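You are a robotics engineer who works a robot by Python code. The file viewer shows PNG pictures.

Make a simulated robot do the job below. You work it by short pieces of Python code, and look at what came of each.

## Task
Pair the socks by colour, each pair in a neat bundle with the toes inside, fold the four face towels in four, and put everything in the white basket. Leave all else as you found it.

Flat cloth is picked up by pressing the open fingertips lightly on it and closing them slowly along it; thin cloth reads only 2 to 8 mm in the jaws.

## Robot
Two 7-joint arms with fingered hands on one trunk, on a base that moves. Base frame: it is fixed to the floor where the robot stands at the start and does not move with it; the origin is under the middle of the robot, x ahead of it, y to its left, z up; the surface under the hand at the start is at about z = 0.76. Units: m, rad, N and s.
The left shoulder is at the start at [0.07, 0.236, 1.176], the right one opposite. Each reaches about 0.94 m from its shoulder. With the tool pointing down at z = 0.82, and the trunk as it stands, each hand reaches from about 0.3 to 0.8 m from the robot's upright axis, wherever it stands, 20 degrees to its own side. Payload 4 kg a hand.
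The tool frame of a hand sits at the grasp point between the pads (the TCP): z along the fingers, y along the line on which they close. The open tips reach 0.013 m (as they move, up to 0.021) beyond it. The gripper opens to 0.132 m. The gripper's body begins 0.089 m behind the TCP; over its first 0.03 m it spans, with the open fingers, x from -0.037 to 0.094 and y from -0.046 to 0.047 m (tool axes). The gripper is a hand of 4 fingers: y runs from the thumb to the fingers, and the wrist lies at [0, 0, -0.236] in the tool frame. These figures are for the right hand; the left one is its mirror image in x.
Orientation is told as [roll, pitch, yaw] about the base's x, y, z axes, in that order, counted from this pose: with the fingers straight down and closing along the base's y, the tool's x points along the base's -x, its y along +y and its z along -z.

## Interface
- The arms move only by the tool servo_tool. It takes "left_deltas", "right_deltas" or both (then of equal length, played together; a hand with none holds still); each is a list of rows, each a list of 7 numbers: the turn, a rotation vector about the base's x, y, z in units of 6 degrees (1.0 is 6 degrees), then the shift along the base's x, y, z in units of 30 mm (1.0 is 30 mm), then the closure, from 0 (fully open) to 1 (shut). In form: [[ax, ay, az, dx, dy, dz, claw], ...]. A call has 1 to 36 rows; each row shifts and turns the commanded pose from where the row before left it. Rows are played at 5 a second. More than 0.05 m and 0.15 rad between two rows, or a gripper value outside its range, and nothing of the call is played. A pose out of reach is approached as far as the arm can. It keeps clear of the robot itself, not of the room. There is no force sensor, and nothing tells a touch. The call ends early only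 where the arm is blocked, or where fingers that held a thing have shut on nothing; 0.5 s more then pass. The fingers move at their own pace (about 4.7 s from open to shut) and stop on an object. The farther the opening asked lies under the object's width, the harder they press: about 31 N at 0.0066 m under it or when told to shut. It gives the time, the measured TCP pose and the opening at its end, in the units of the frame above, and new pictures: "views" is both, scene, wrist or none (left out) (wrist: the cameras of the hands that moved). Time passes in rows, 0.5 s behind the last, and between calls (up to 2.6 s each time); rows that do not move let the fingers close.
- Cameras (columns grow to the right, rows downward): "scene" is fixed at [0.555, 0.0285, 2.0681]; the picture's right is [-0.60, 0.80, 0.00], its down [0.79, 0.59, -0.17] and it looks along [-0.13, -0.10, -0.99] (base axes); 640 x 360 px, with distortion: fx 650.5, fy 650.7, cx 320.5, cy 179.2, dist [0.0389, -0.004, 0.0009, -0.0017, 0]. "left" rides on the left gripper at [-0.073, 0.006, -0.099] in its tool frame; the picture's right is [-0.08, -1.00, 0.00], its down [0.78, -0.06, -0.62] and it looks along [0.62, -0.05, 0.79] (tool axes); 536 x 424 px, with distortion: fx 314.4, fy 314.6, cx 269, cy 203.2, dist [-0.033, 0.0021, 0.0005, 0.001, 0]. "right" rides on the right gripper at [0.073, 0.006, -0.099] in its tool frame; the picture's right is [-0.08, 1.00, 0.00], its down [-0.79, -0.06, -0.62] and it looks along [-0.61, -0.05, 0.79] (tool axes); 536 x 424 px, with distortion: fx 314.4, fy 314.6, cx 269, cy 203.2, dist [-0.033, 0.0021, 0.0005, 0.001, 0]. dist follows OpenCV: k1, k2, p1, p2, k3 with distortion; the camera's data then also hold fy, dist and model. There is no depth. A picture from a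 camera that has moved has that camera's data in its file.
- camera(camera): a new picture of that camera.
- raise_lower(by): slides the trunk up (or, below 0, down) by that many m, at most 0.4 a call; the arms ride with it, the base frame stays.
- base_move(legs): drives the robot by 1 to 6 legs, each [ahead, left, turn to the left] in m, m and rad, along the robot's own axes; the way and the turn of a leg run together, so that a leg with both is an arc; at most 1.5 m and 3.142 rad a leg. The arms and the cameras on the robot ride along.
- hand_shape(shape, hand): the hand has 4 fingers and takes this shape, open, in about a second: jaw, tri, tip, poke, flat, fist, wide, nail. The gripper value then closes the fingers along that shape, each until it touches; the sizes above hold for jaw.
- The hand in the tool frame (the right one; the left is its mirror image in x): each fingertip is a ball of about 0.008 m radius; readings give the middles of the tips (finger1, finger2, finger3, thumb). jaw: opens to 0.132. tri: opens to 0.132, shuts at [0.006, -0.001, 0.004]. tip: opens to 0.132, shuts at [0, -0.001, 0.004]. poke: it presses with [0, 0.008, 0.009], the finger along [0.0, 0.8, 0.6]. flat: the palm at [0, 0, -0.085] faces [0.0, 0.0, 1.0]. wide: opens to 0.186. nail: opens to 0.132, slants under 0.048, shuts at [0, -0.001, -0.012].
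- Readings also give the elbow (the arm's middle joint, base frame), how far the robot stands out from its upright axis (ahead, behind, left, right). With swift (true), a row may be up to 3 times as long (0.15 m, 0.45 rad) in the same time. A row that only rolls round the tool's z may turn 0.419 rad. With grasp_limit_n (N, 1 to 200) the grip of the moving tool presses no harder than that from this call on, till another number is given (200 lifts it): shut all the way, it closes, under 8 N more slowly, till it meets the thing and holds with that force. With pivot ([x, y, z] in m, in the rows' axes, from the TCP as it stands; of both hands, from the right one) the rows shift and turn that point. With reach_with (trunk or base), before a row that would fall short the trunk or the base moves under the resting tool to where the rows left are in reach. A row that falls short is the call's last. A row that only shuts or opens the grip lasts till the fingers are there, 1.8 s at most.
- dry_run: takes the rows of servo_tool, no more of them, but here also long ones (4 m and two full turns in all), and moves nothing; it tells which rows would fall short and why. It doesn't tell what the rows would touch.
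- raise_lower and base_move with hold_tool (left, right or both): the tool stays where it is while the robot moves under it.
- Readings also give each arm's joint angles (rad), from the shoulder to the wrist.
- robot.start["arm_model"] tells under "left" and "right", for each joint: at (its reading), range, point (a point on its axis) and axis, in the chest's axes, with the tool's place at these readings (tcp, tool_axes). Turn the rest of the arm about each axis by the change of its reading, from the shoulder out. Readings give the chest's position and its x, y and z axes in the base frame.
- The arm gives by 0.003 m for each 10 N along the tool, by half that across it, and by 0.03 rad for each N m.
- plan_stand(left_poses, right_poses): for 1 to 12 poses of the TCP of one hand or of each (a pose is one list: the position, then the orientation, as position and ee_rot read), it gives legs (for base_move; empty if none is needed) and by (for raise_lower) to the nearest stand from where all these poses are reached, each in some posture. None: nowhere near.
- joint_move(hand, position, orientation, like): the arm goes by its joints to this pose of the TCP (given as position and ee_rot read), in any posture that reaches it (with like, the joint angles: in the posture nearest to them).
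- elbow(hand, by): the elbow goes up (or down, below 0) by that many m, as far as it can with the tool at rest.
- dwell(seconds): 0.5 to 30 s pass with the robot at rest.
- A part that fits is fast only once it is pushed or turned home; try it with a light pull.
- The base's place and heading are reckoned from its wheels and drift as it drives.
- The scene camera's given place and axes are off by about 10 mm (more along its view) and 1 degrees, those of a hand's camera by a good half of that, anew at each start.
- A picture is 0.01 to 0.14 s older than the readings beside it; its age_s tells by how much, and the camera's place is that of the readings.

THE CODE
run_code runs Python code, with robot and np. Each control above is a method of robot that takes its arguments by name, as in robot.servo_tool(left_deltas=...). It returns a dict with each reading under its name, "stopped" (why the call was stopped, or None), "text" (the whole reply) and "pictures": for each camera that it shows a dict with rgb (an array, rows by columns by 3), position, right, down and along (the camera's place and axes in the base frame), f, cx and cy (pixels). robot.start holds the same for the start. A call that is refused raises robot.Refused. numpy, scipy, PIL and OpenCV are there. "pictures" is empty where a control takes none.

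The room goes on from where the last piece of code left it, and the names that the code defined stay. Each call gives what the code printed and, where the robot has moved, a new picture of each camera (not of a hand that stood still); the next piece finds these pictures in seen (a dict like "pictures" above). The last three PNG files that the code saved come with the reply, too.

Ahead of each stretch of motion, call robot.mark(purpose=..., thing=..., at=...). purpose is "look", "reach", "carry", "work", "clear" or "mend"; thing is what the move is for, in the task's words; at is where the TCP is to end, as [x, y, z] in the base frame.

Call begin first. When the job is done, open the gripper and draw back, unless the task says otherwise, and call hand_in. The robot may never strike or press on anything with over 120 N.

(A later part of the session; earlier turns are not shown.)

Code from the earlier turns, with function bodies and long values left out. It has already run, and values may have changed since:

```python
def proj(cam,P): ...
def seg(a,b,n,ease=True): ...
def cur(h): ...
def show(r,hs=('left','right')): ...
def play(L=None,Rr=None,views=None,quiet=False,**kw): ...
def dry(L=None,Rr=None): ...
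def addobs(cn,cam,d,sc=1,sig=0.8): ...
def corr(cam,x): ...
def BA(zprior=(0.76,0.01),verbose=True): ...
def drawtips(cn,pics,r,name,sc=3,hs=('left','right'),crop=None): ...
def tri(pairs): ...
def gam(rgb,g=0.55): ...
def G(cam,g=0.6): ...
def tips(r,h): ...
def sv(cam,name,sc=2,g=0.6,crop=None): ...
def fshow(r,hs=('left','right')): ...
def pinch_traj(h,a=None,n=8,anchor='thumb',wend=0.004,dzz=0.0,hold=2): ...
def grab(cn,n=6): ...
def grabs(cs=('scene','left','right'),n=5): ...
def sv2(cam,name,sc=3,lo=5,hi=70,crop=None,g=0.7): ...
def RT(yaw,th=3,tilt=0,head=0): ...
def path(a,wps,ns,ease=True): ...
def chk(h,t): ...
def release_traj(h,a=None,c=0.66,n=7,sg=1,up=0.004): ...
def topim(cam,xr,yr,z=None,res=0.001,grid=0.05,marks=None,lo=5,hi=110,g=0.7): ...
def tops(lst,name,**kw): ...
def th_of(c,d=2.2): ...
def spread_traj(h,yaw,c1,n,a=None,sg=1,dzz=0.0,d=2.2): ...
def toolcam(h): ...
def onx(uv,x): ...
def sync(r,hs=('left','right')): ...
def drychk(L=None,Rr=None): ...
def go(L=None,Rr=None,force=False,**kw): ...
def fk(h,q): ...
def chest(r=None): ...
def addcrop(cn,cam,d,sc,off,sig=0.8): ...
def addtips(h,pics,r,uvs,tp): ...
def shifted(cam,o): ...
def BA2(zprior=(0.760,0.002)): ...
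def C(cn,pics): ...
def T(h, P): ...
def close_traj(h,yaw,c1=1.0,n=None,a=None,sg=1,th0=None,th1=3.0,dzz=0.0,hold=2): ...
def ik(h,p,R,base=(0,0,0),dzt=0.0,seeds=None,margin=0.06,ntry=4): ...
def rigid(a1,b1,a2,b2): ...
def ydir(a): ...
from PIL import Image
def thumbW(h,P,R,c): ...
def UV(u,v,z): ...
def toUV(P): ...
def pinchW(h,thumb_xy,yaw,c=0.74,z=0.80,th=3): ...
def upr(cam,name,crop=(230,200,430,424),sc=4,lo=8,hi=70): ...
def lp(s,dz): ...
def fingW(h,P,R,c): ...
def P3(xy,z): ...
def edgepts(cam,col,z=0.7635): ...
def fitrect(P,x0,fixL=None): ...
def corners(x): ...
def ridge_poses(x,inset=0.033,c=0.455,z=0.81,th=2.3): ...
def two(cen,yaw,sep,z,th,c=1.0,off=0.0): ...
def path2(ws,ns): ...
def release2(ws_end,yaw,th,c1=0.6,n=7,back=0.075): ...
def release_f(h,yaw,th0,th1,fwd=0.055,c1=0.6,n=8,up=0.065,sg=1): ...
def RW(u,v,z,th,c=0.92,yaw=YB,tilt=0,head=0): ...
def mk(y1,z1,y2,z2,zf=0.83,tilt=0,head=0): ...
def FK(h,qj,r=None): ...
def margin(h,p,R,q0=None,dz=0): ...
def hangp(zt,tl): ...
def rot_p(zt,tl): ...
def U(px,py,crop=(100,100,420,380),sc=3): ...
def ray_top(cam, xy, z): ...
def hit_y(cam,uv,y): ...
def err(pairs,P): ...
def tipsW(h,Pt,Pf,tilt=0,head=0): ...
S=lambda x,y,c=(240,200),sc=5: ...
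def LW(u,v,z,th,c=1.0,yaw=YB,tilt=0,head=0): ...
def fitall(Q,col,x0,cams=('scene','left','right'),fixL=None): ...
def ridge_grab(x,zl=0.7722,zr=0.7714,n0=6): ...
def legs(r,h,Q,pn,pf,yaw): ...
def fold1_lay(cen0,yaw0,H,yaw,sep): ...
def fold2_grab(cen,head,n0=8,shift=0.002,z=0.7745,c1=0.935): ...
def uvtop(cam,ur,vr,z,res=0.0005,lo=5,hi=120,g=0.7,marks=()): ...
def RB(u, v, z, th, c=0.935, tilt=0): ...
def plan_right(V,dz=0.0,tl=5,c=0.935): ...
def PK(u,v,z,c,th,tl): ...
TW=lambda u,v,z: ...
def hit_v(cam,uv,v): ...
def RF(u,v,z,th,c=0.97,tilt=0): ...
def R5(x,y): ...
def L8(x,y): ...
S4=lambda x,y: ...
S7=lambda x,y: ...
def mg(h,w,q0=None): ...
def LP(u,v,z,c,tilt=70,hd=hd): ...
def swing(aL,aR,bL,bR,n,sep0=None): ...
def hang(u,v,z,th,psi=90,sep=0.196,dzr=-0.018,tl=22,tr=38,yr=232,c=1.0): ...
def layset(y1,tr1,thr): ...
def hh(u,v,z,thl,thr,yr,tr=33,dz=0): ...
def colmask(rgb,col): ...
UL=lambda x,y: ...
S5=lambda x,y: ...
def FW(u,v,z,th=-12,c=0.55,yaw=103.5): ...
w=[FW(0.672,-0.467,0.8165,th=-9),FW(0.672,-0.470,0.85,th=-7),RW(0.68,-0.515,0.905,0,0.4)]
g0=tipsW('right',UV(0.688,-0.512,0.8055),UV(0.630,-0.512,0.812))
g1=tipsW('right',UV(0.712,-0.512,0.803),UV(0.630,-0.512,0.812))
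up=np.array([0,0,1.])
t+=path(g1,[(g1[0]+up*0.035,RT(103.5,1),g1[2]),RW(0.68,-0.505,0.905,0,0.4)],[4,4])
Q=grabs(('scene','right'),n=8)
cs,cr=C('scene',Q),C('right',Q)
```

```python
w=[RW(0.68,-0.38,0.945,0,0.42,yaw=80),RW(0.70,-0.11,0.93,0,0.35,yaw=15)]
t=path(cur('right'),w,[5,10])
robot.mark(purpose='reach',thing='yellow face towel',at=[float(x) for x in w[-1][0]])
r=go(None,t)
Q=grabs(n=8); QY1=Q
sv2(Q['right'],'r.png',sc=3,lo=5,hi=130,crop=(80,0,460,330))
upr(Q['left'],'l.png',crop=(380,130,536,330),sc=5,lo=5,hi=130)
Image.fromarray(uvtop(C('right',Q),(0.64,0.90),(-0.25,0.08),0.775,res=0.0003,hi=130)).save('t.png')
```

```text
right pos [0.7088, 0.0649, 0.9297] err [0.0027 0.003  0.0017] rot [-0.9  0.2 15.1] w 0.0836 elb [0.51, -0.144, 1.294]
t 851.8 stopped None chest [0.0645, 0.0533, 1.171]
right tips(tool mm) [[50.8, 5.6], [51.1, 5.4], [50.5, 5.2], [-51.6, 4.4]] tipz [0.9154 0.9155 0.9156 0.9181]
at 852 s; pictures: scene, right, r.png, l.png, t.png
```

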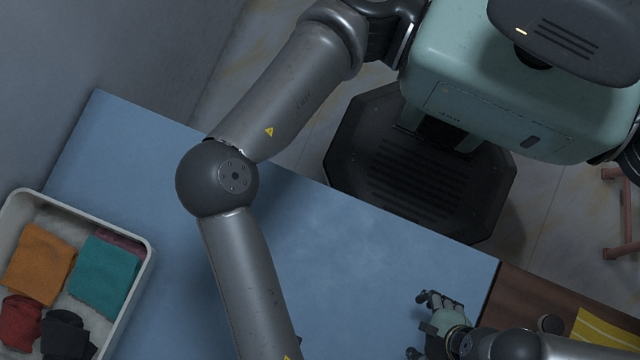

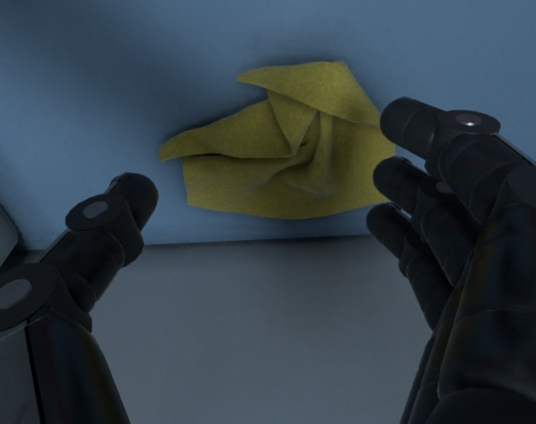

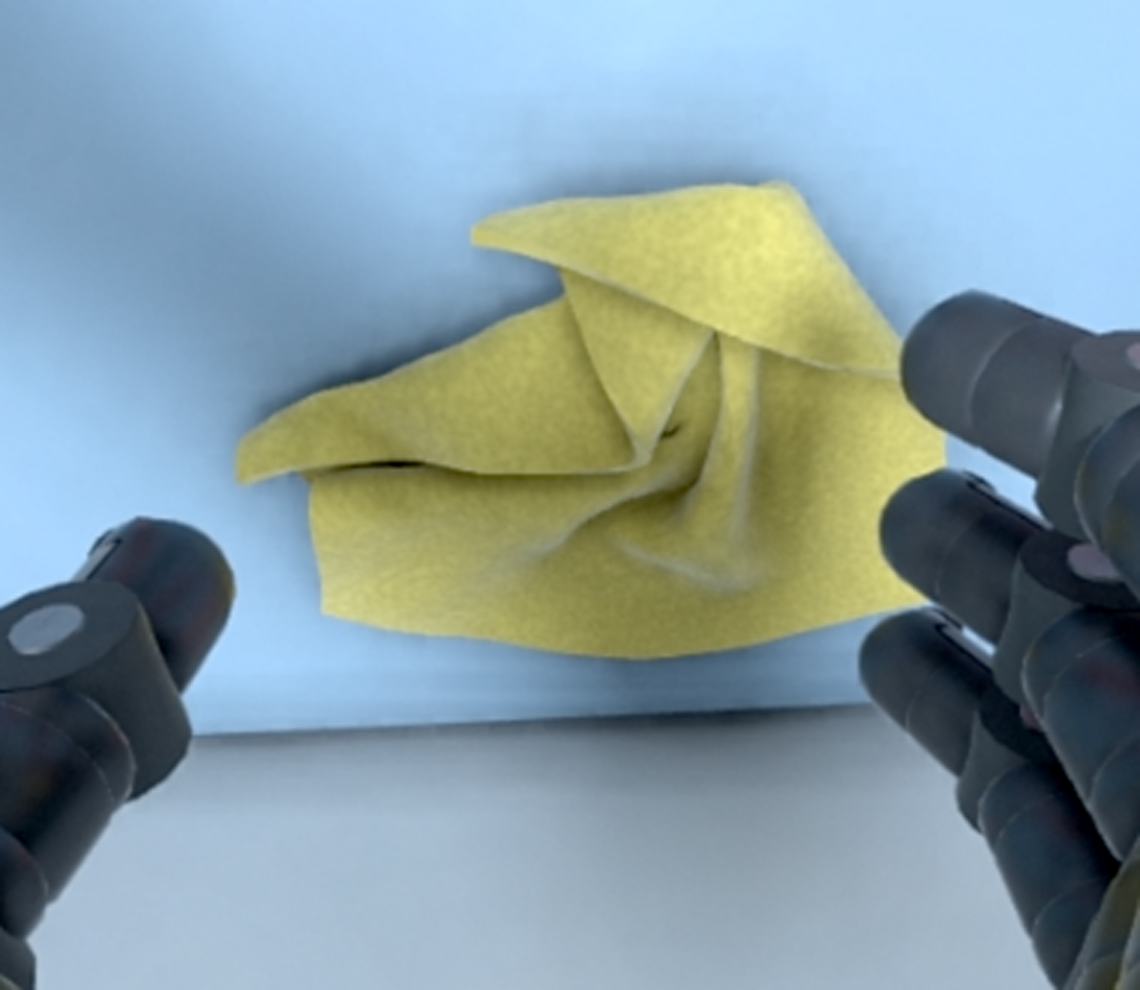

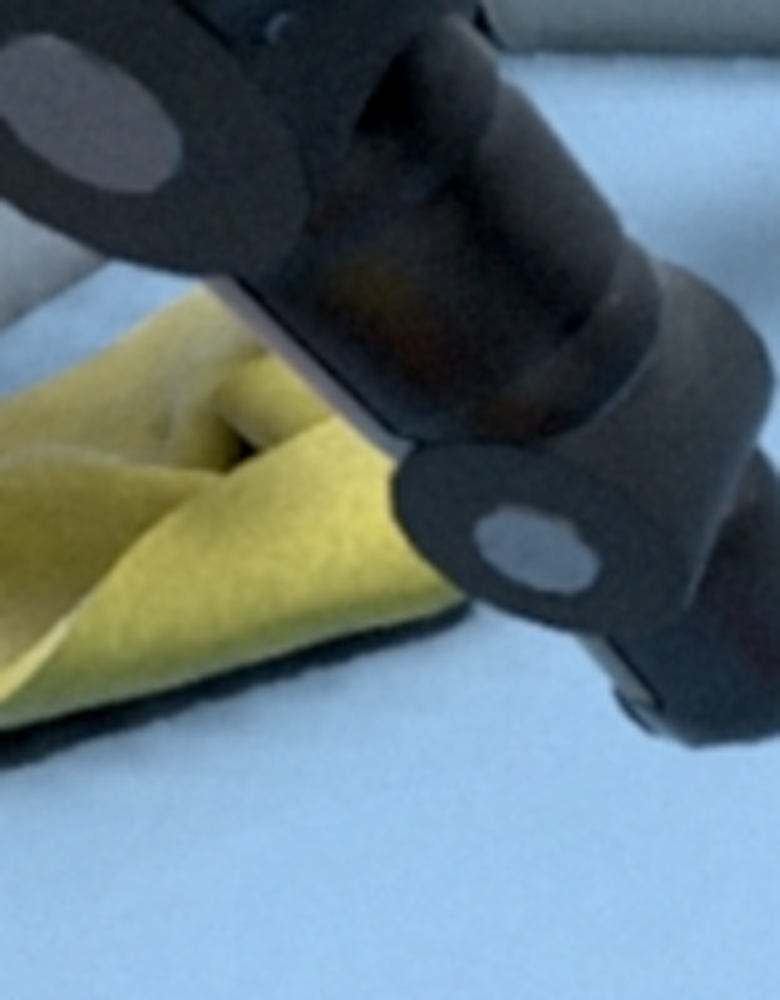

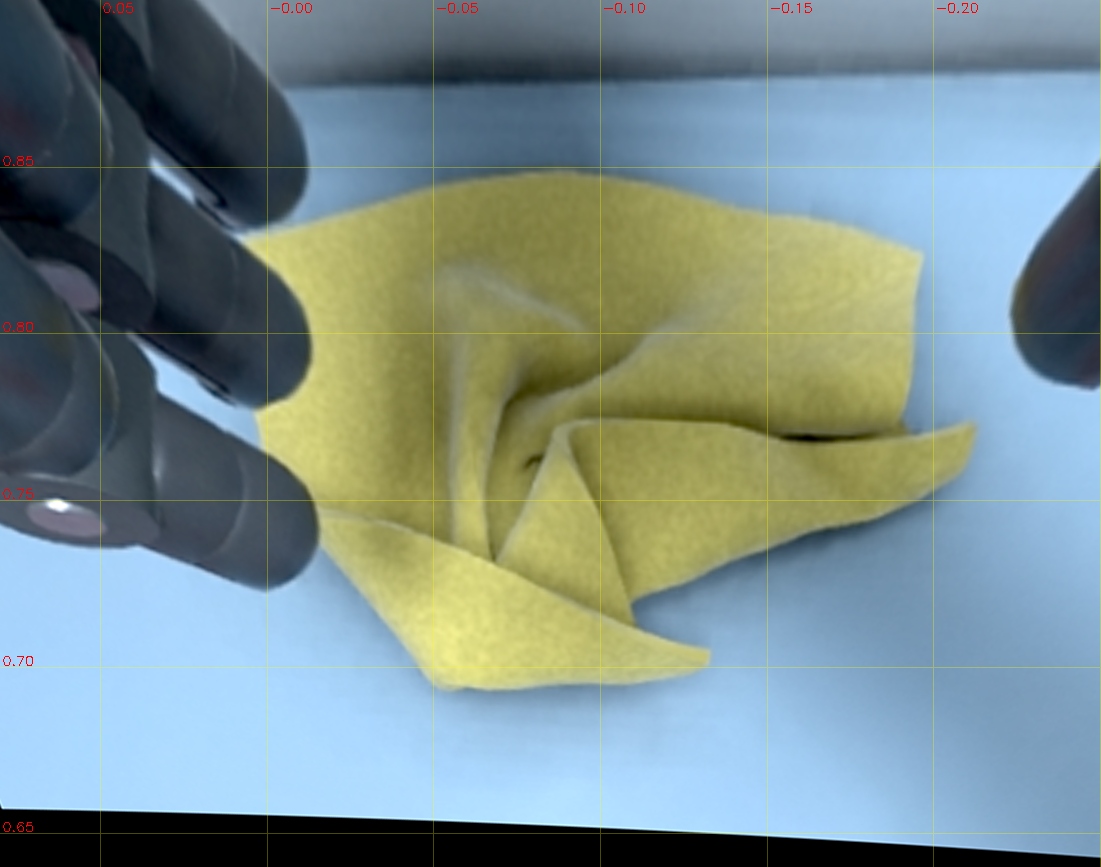

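```python
wl=LW(0.695,-0.085,0.85,0,0.62,yaw=104,tilt=18,head=-76)
wr=RW(0.755,-0.21,0.85,0,0.62,yaw=104,tilt=8,head=103.5)
R_=path(cur('right'),[RW(0.735,-0.19,0.90,0,0.5,yaw=65,tilt=4,head=103.5),wr],[7,7])
L=path(cur('left'),[LW(0.60,0.04,0.885,0,0.53,yaw=104,tilt=17,head=-76),wl],[8,6])
robot.mark(purpose='reach',thing='yellow face towel corners',at=[float(x) for x in wl[0]])
r=go(L,R_)
Q=grabs(n=8); QY2=Q
sv2(Q['right'],'r.png',sc=2,lo=5,hi=130)
sv2(Q['left'],'l.png',sc=2,lo=5,hi=130)
```

```text
left pos [0.6905, 0.0772, 0.8503] err [-0.0002 -0.0025  0.0013] rot [  0.3  17.6 103.8] w 0.0507 elb [0.418, 0.319, 1.2141]
right pos [0.7859, -0.0198, 0.8496] err [0.003  0.0027 0.0016] rot [ -0.7  -7.9 103.8] w 0.0507 elb [0.526, -0.1872, 1.2289]
t 855.7 stopped None chest [0.0656, 0.0518, 1.1704]
left tips(tool mm) [[33.5, 4.9], [33.3, 5.3], [32.6, 5.3], [-35.0, 3.0]] tipz [0.831  0.8374 0.8442 0.8395]
right tips(tool mm) [[33.2, 4.8], [33.3, 4.5], [32.8, 5.3], [-35.2, 2.3]] tipz [0.8333 0.8367 0.8392 0.8397]
at 856 s; pictures: scene, right, left, r.png, l.png
```

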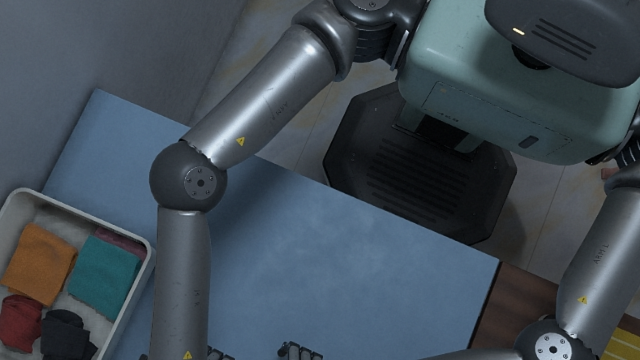

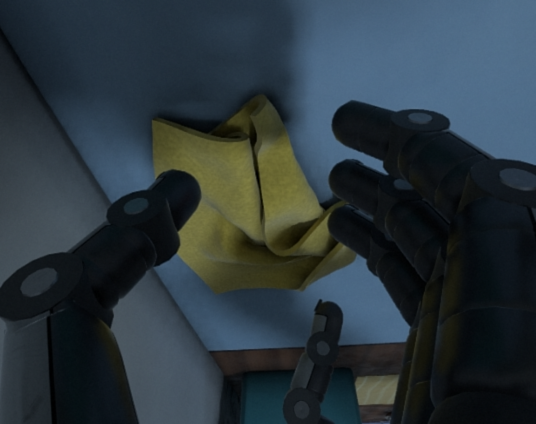

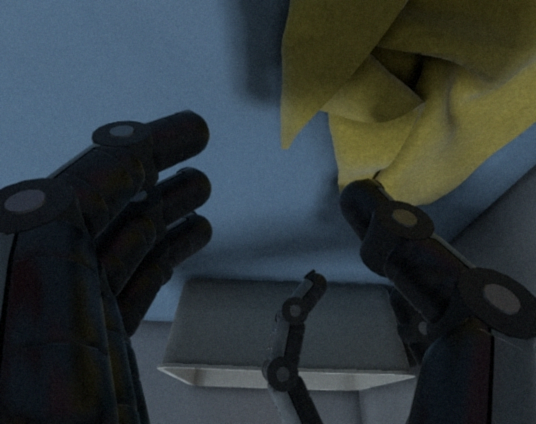

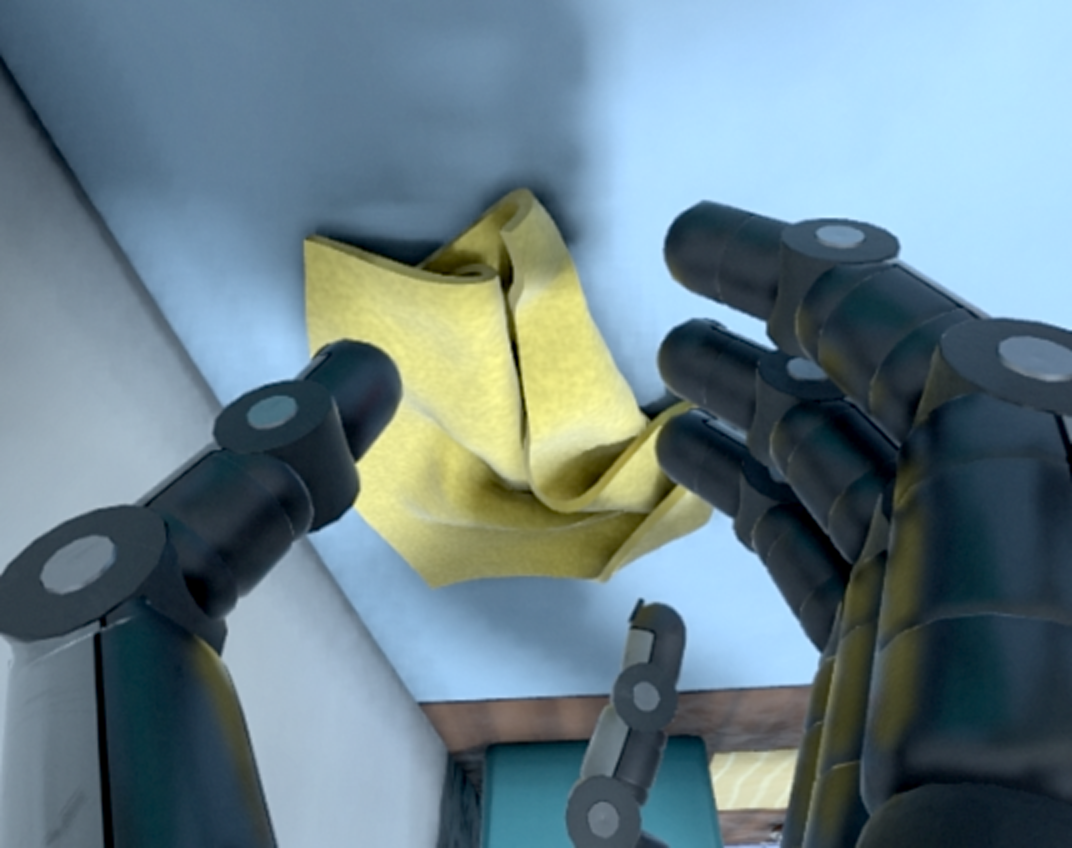

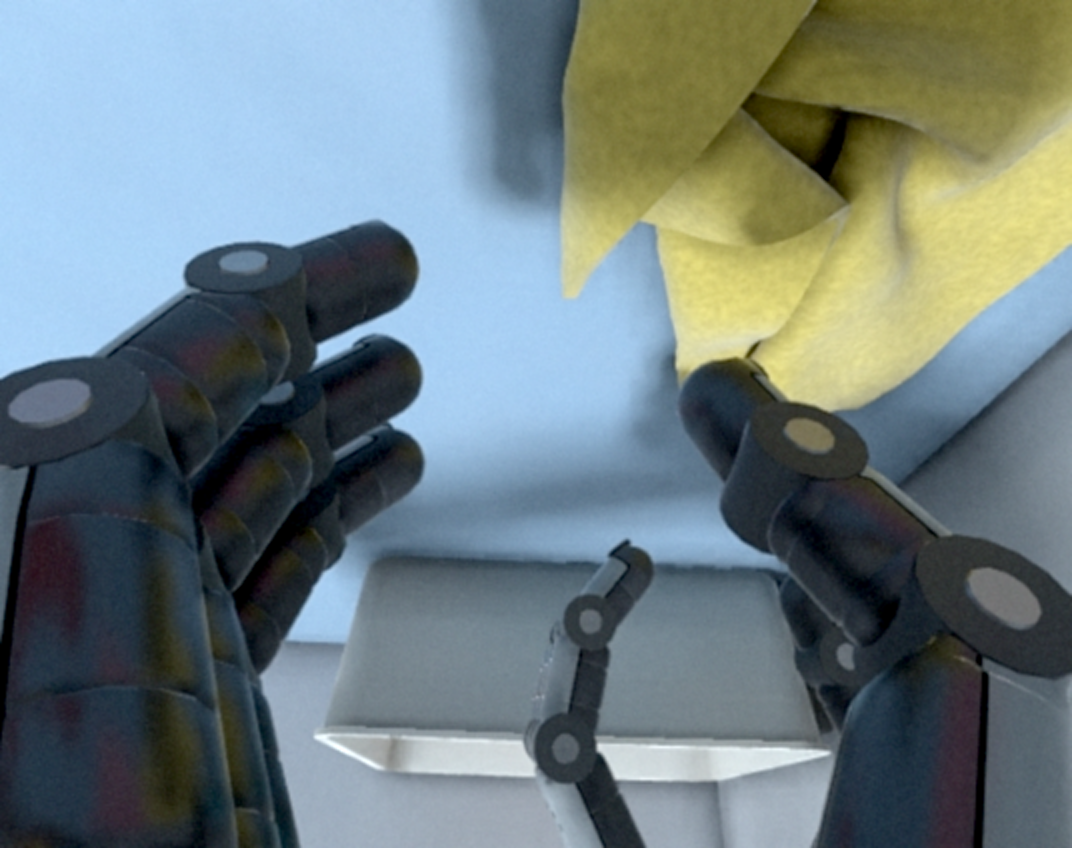

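```python
c1=C('right',QY1); cr=C('right',QY2); cl=C('left',QY2)
P1=lambda x,y:(80+x/3-0.5,y/3-0.5); P2=lambda x,y:(x/2-0.25,y/2-0.25)
for nm,prs in (('A',[(c1,P1(472,243)),(cl,P2(574,297))]),('B',[(c1,P1(243,483)),(cr,P2(505,234))]),('FR',[(c1,P1(322,612)),(cr,P2(306,238))]),('Bfold',[(c1,P1(238,455)),(cr,P2(527,190))])):
    P=tri(prs); print(nm,toUV(P).round(4),P[2].round(4),[np.round(proj(c_,P)-np.array(p),1) for c_,p in prs])
sv2(QY2['right'],'r.png',sc=6,lo=5,hi=100,crop=(190,75,370,265))
sv2(QY1['right'],'t.png',sc=6,lo=20,hi=130,crop=(145,45,345,185))
```

```text
A [ 0.7036 -0.1323] 0.7794 [array([-0. ,  0.2]), array([-0.2, -0.1])]
B [ 0.7667 -0.2059] 0.7869 [array([0.2, 0.4]), array([ 0.6, -0.4])]
FR [ 0.8282 -0.1989] 0.7689 [array([0.1, 0.2]), array([ 0.3, -0.2])]
Bfold [ 0.7619 -0.2108] 0.7746 [array([-1. , -1.4]), array([-2.2,  1.6])]
at 856 s; pictures: r.png, t.png
```

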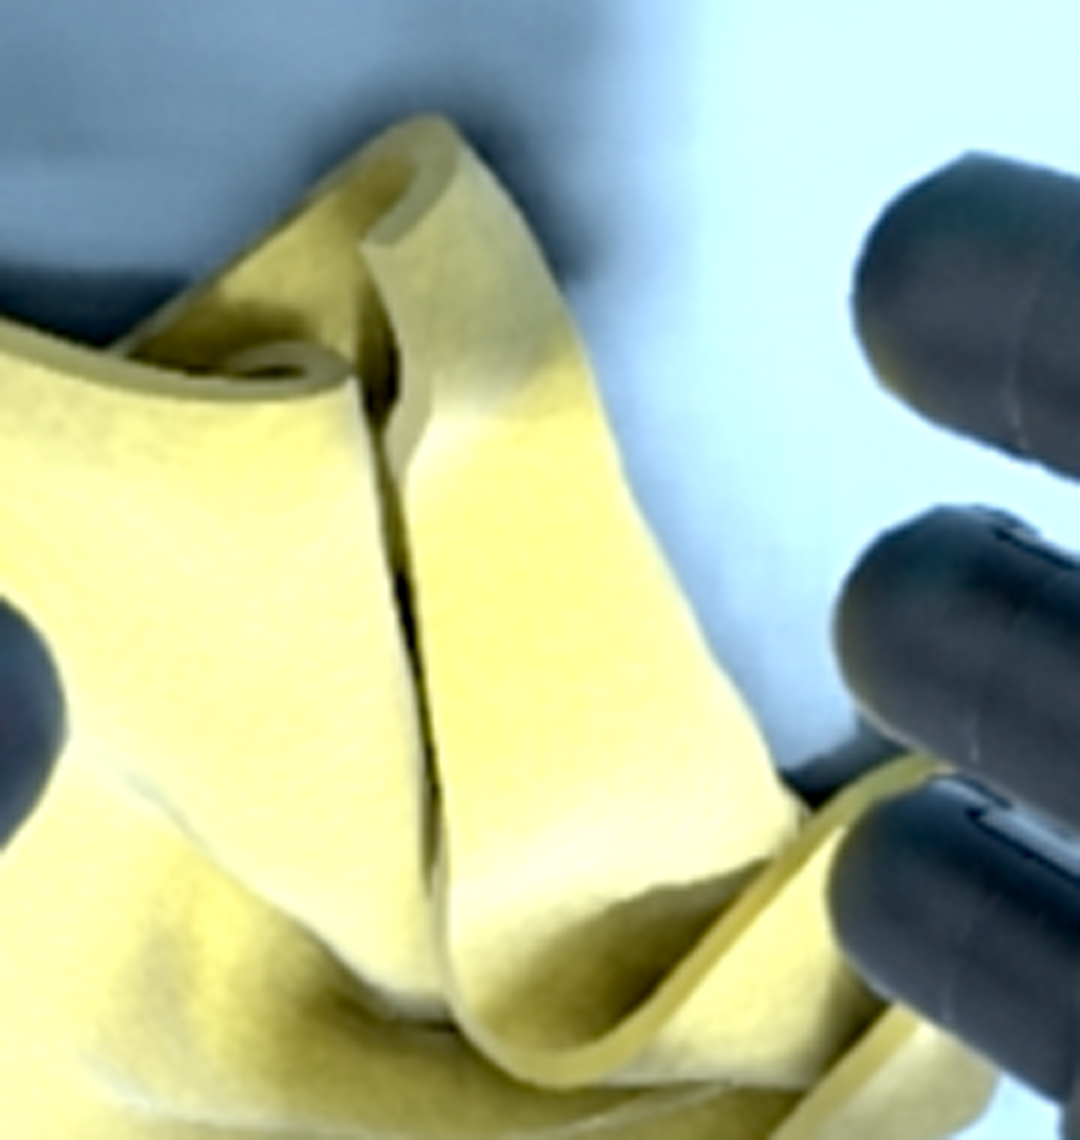

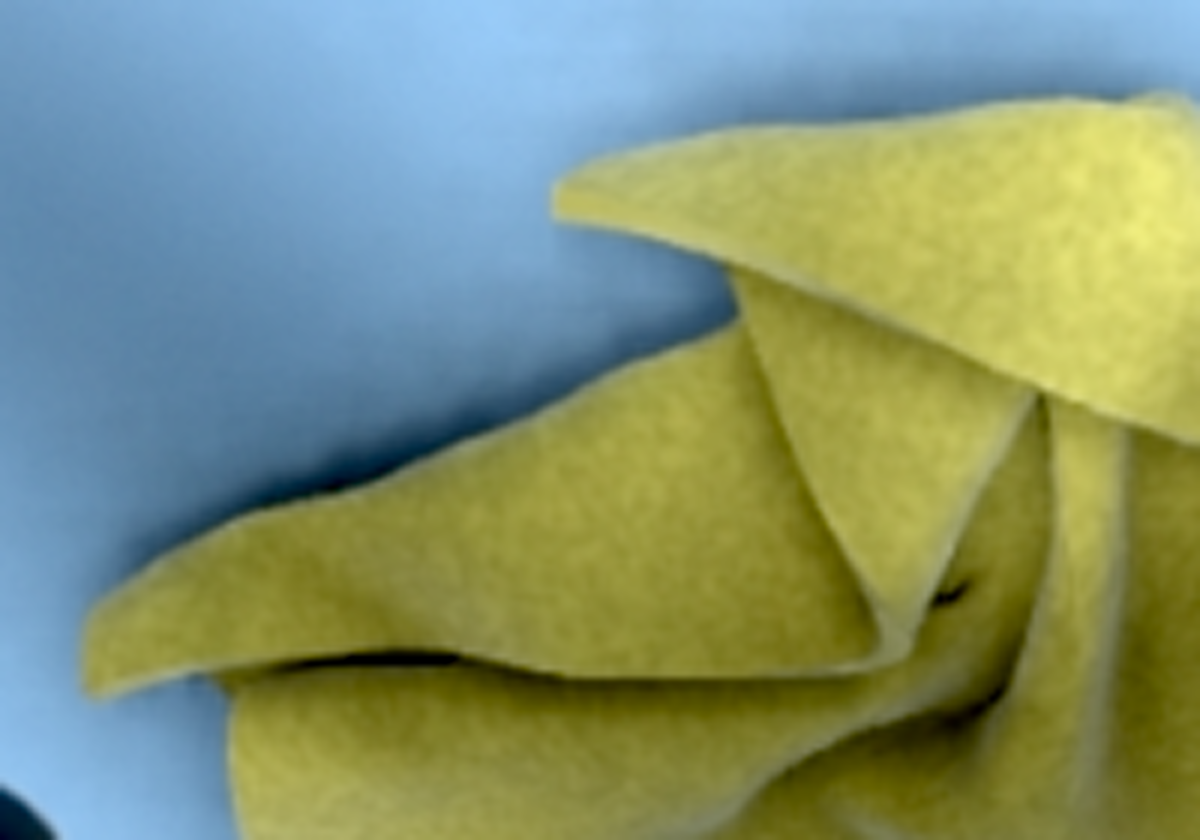

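```python
def curve3(ca,pa,cb,pb,n=40):
    pb=np.array(pb,float); Pb=np.vstack([pb[i]+(pb[i+1]-pb[i])*f for i in range(len(pb)-1) for f in np.linspace(0,1,n)])
    out=[]
    for p in pa:
        best=min(((np.linalg.norm(proj(cb,P)-q),tuple(P)) for q in Pb for P in [tri([(ca,p),(cb,q)])]))
        P=np.array(best[1]); out.append(P); print(np.r_[toUV(P),P[2]].round(4),round(best[0],2))
    return out
Z1=lambda x,y:(145+x/6-0.5,45+y/6-0.5); Z2=lambda x,y:(190+x/6-0.5,75+y/6-0.5)
print('upper lip'); curve3(c1,[Z1(640,232),Z1(730,262),Z1(880,325),Z1(1040,392)],cl,[P2(*p) for p in ((574,297),(610,250),(645,218),(750,95),(815,5))])
print('near silhouette'); curve3(c1,[Z1(640,150),Z1(730,128),Z1(880,120)],cl,[P2(*p) for p in ((563,290),(562,200),(565,90),(578,5))])
print('lower lip'); curve3(c1,[Z1(733,270),Z1(770,390),Z1(820,510),Z1(880,625)],cr,[Z2(*p) for p in ((945,768),(860,812),(780,890),(700,985),(620,1065),(560,1085))])
print('B edge'); curve3(c1,[Z1(200,672),Z1(300,660),Z1(400,650),Z1(560,677)],cr,[Z2(*p) for p in ((365,245),(398,350),(400,400),(388,435),(410,520),(440,800))])
print('B near side'); curve3(c1,[Z1(150,570),Z1(250,515),Z1(360,487)],cr,[Z2(*p) for p in ((445,120),(520,215),(580,340),(625,480),(700,630))]);
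```

```text
upper lip
[ 0.7033 -0.1206  0.7891] 0.01
[ 0.7073 -0.1097  0.7898] 0.04
[ 0.7149 -0.0912  0.7931] 0.0
[ 0.7245 -0.0707  0.7931] 0.01
near silhouette
[ 0.699  -0.1214  0.7669] 0.11
[ 0.6976 -0.1094  0.7635] 0.08
[ 0.696  -0.0899  0.7702] 0.09
lower lip
[ 0.7145 -0.1099  0.7695] 0.08
[ 0.7275 -0.1053  0.7805] 0.12
[ 0.7401 -0.0992  0.7915] 0.04
[ 0.755  -0.0915  0.7966] 0.01
B edge
[ 0.7667 -0.1921  0.7801] 0.03
[ 0.7686 -0.1785  0.7742] 0.0
[ 0.768  -0.1632  0.7733] 0.11
[ 0.7671 -0.1376  0.7858] 0.11
B near side
[ 0.7558 -0.2005  0.7674] 0.0
[ 0.7516 -0.1862  0.7585] 0.0
[ 0.7448 -0.1667  0.7658] 0.02
at 856 s; pictures: none, as the robot has not moved
```

```python
gL0=tipsW('left',UV(0.724,-0.100,0.785),UV(0.675,-0.102,0.779),10,-76.5)
gL1=tipsW('left',UV(0.709,-0.103,0.780),UV(0.689,-0.104,0.778),10,-76.5)
gR0=tipsW('right',UV(0.778,-0.202,0.776),UV(0.730,-0.203,0.7735),10,103.5)
gR1=tipsW('right',UV(0.766,-0.196,0.7745),UV(0.746,-0.198,0.7735),10,103.5)
print(mg('left',gL0),mg('right',gR0))
L=path(cur('left'),[(gL0[0]+up*0.025,gL0[1],gL0[2]),gL0],[4,4])+[gL0]
R_=path(cur('right'),[(gR0[0]+up*0.025,gR0[1],gR0[2]),gR0],[4,4])+[gR0]
robot.mark(purpose='reach',thing='yellow face towel corners',at=[float(x) for x in gL1[0]])
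r=go(L,R_)
Q=grabs(n=8)
sv2(Q['right'],'r.png',sc=3,lo=5,hi=100,crop=(90,40,450,340))
sv2(Q['left'],'l.png',sc=3,lo=5,hi=100,crop=(90,40,450,340))
```

```text
(0.123, [1.56, -0.28, -1.97, 0.73, -1.1, 0.29, -0.45], 0.0) (0.407, [1.63, 0.36, -2.16, 0.85, -1.06, 0.55, -0.99], 0.0)
left pos [0.6961, 0.0622, 0.7857] err [-0.0012 -0.002   0.0012] rot [ -4.4   9.9 104.3] w 0.032 elb [0.4191, 0.2592, 1.1781]
right pos [0.7818, -0.015, 0.7784] err [0.0024 0.0027 0.0019] rot [ -0.5 -10.1 105.1] w 0.0303 elb [0.531, -0.1828, 1.1841]
t 858.7 stopped None chest [0.0654, 0.0517, 1.1704]
left tips(tool mm) [[23.4, 5.0], [22.7, 5.2], [24.2, 5.8], [-26.5, 3.1]] tipz [0.767  0.7709 0.7742 0.7766]
right tips(tool mm) [[22.0, 4.9], [22.1, 4.7], [22.5, 5.0], [-25.5, 3.6]] tipz [0.7614 0.7656 0.7693 0.7671]
at 859 s; pictures: scene, right, left, r.png, l.png
```

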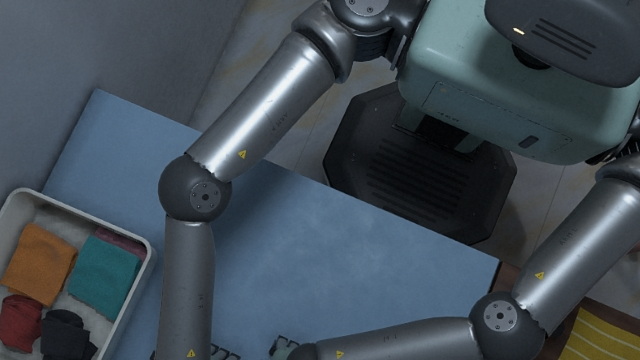

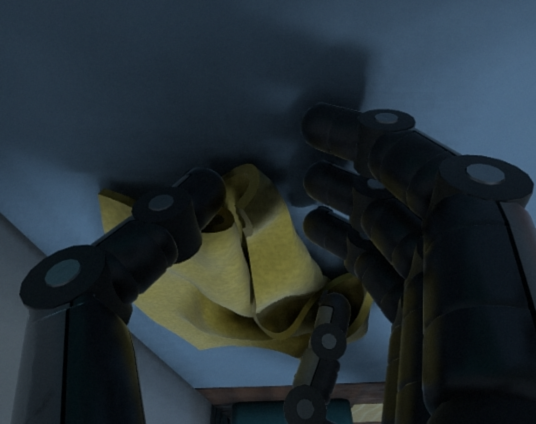

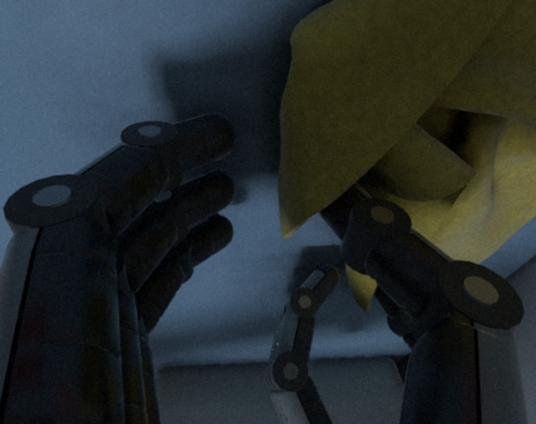

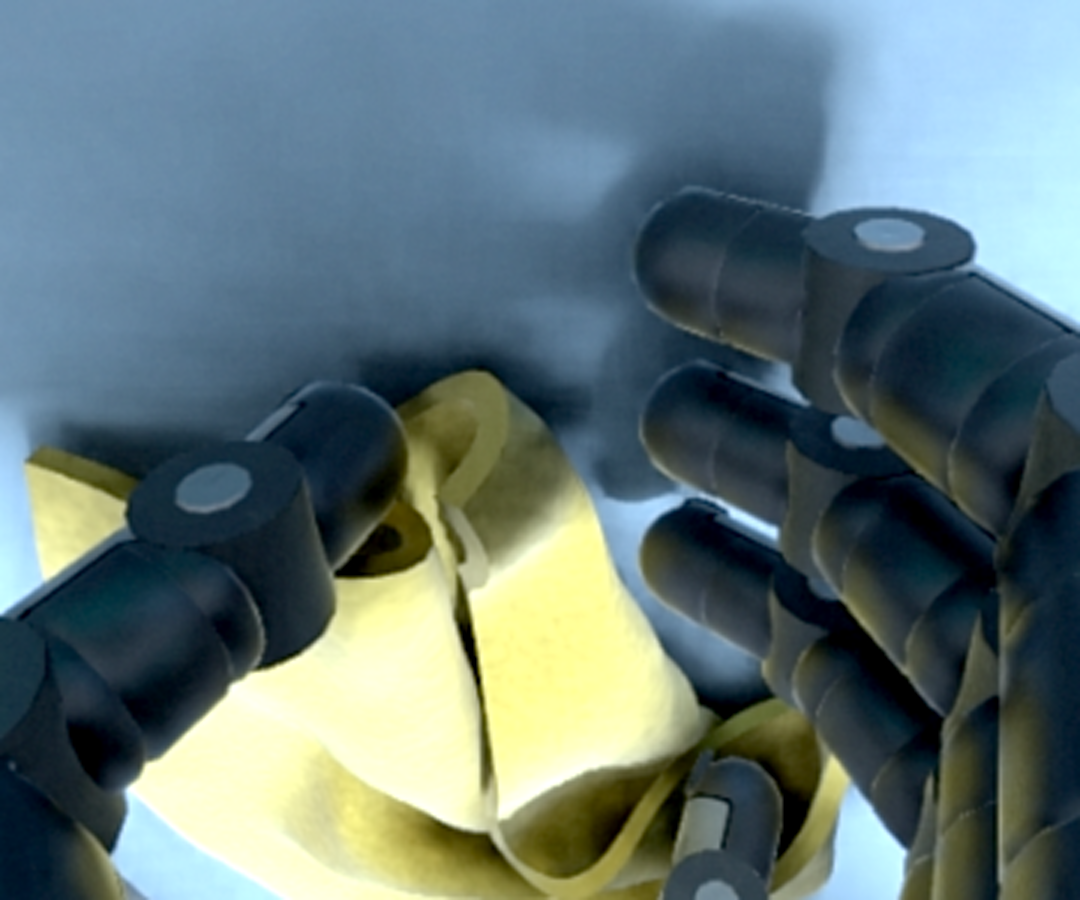

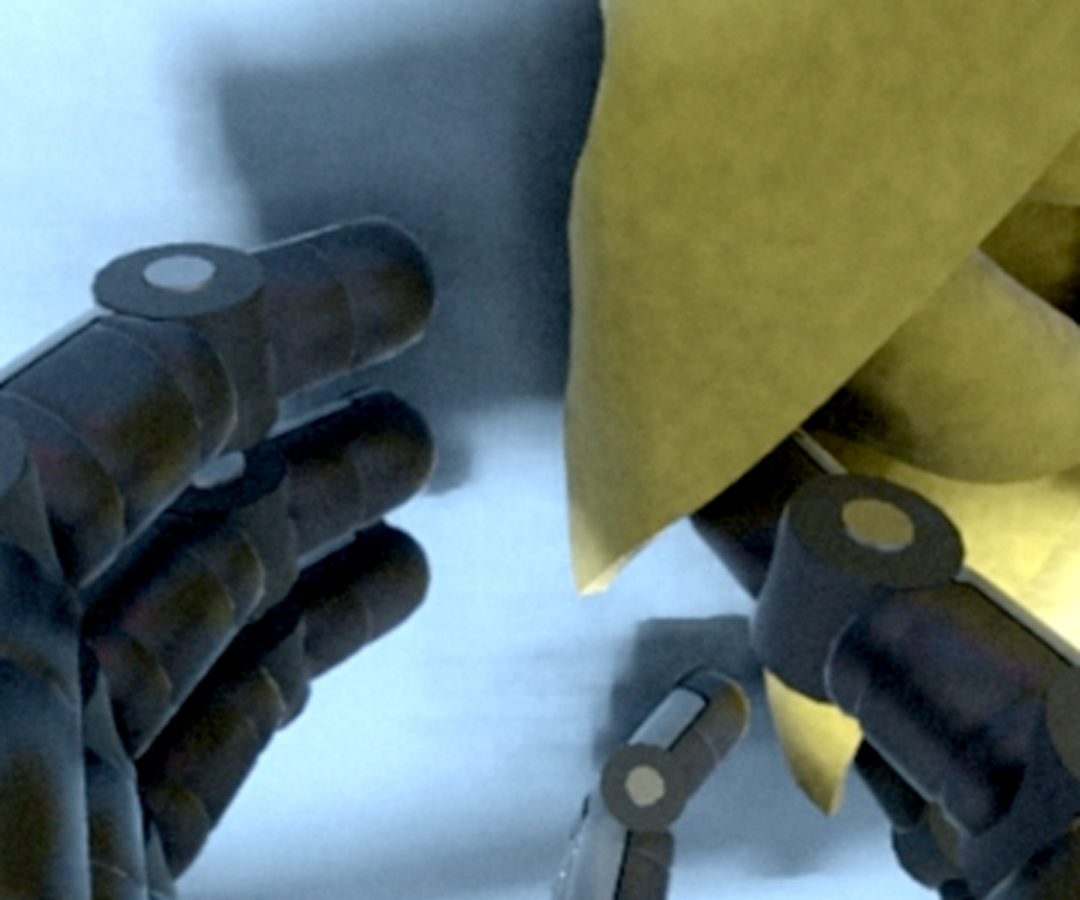

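```python
gR1=tipsW('right',UV(0.765,-0.194,0.7745),UV(0.745,-0.197,0.7735),10,103.5)
eL=(gL1[0],gL1[1],1.0); eR=(gR1[0],gR1[1],1.0)
L=seg(gL0,gL1,6,False)+[eL]*3; R_=seg(gR0,gR1,6,False)+[eR]*3
r=go(L,R_)
Q=grabs(n=8)
sv2(Q['right'],'r.png',sc=3,lo=5,hi=100,crop=(90,40,450,340))
sv2(Q['left'],'l.png',sc=3,lo=5,hi=100,crop=(90,40,450,340))
```

```text
left pos [0.6973, 0.0596, 0.7826] err [-0.0003 -0.002   0.0016] rot [ -2.5   9.9 105. ] w 0.0 elb [0.417, 0.246, 1.171]
right pos [0.7821, -0.008, 0.7772] err [0.0032 0.0026 0.0022] rot [  0.  -10.1 112.5] w 0.0075 elb [0.532, -0.162, 1.182]
t 862.0 stopped None chest [0.0656, 0.0515, 1.1704]
left tips(tool mm) [[-0.6, 4.6], [6.2, 7.4], [-3.0, 3.0], [-11.7, 4.4]] tipz [0.766  0.767  0.7757 0.7707]
right tips(tool mm) [[7.9, 3.4], [11.0, 4.9], [9.3, 4.4], [-9.1, 1.8]] tipz [0.7617 0.7643 0.769  0.7674]
at 862 s; pictures: scene, right, left, r.png, l.png
```

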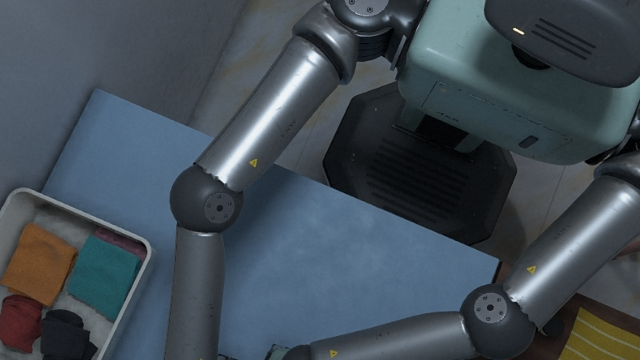

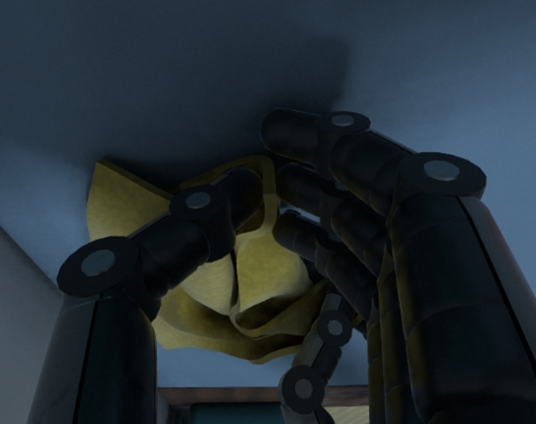

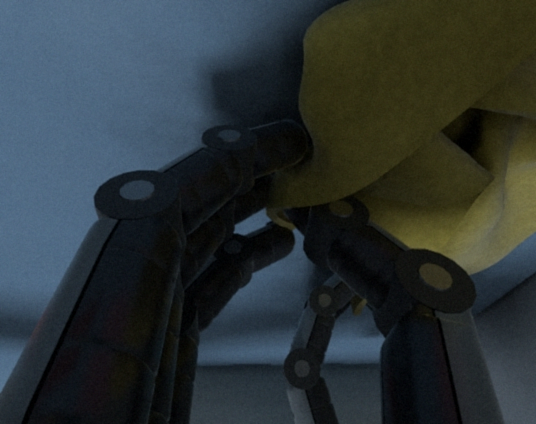

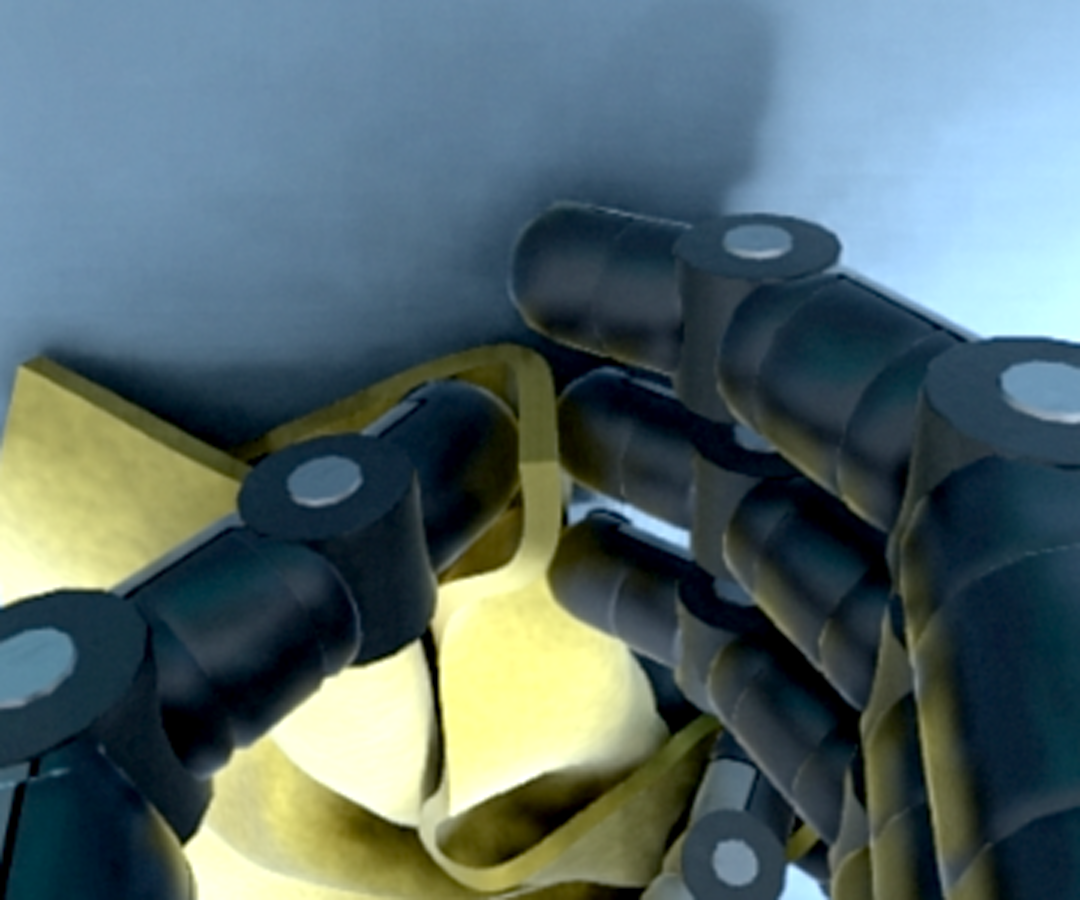

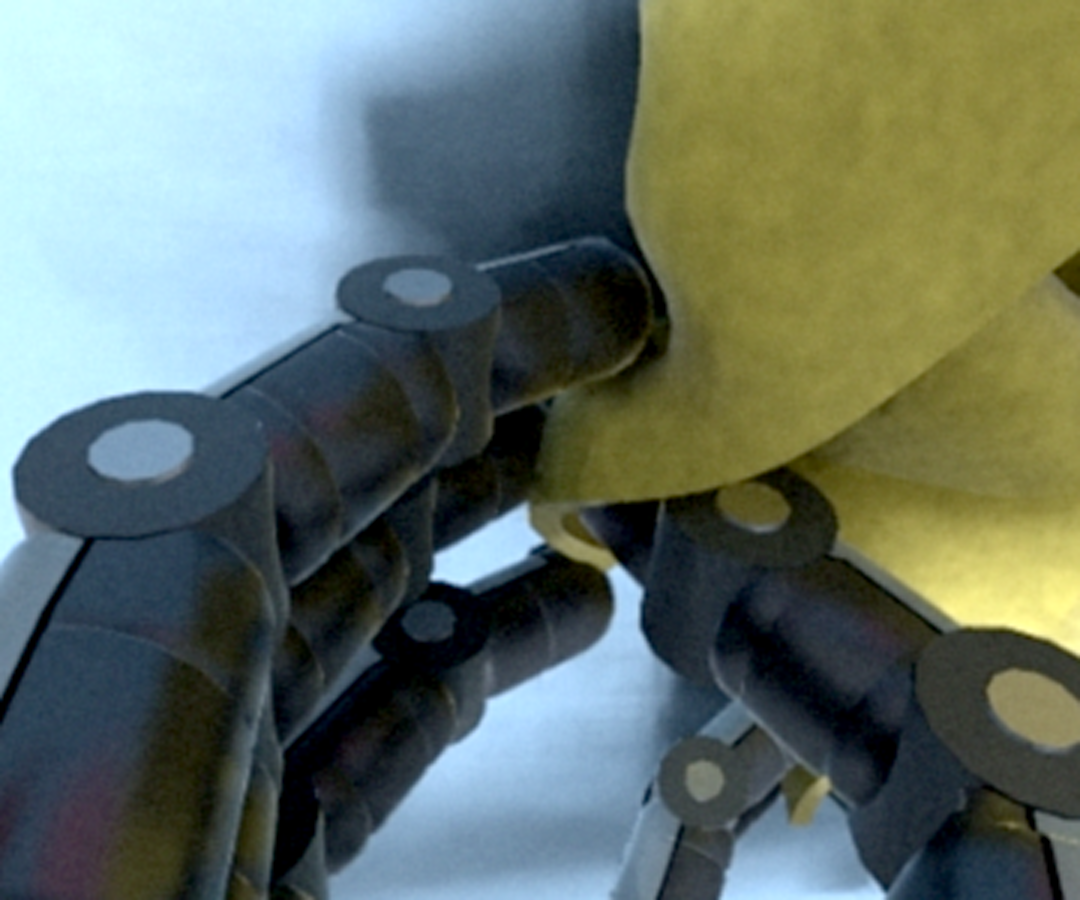

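```python
aL,aR=cur('left'),cur('right')
wl=[LW(0.69,-0.075,0.83,-2,1.0,yaw=104,tilt=26,head=-76),LW(0.665,-0.01,0.915,-3,1.0,yaw=104,tilt=62,head=-76)]
wr=[RW(0.74,-0.195,0.82,-2,1.0,yaw=110,tilt=10,head=103.5),RW(0.67,-0.183,0.915,-3,1.0,yaw=104,tilt=10,head=103.5)]
L=[aL]+path(aL,wl,[5,8]); R_=[aR]+path(aR,wr,[5,8])
robot.mark(purpose='work',thing='yellow face towel',at=[float(x) for x in wl[-1][0]])
r=go(L,R_)
Q=grabs(n=5)
sv2(Q['right'],'r.png',sc=2,lo=5,hi=110)
sv2(Q['left'],'l.png',sc=2,lo=5,hi=110)
```

```text
left pos [0.6424, 0.1448, 0.9158] err [-0.0016 -0.0008  0.0018] rot [ -3.   61.6 103.9] w 0.0 elb [0.309, 0.5511, 1.1351]
right pos [0.6959, -0.0128, 0.9151] err [0.002  0.0033 0.0021] rot [ -3.7  -9.9 103.8] w 0.0024 elb [0.4951, -0.2851, 1.268]
t 865.3 stopped None chest [0.0647, 0.0528, 1.1708]
left tips(tool mm) [[-3.7, 3.2], [6.2, 7.4], [-3.0, 3.0], [-10.5, 4.2]] tipz [0.886  0.904  0.9269 0.9059]
right tips(tool mm) [[6.0, 4.6], [10.9, 5.7], [6.6, 3.7], [-9.1, 1.8]] tipz [0.8981 0.9008 0.907  0.9059]
at 866 s; pictures: scene, right, left, r.png, l.png
```

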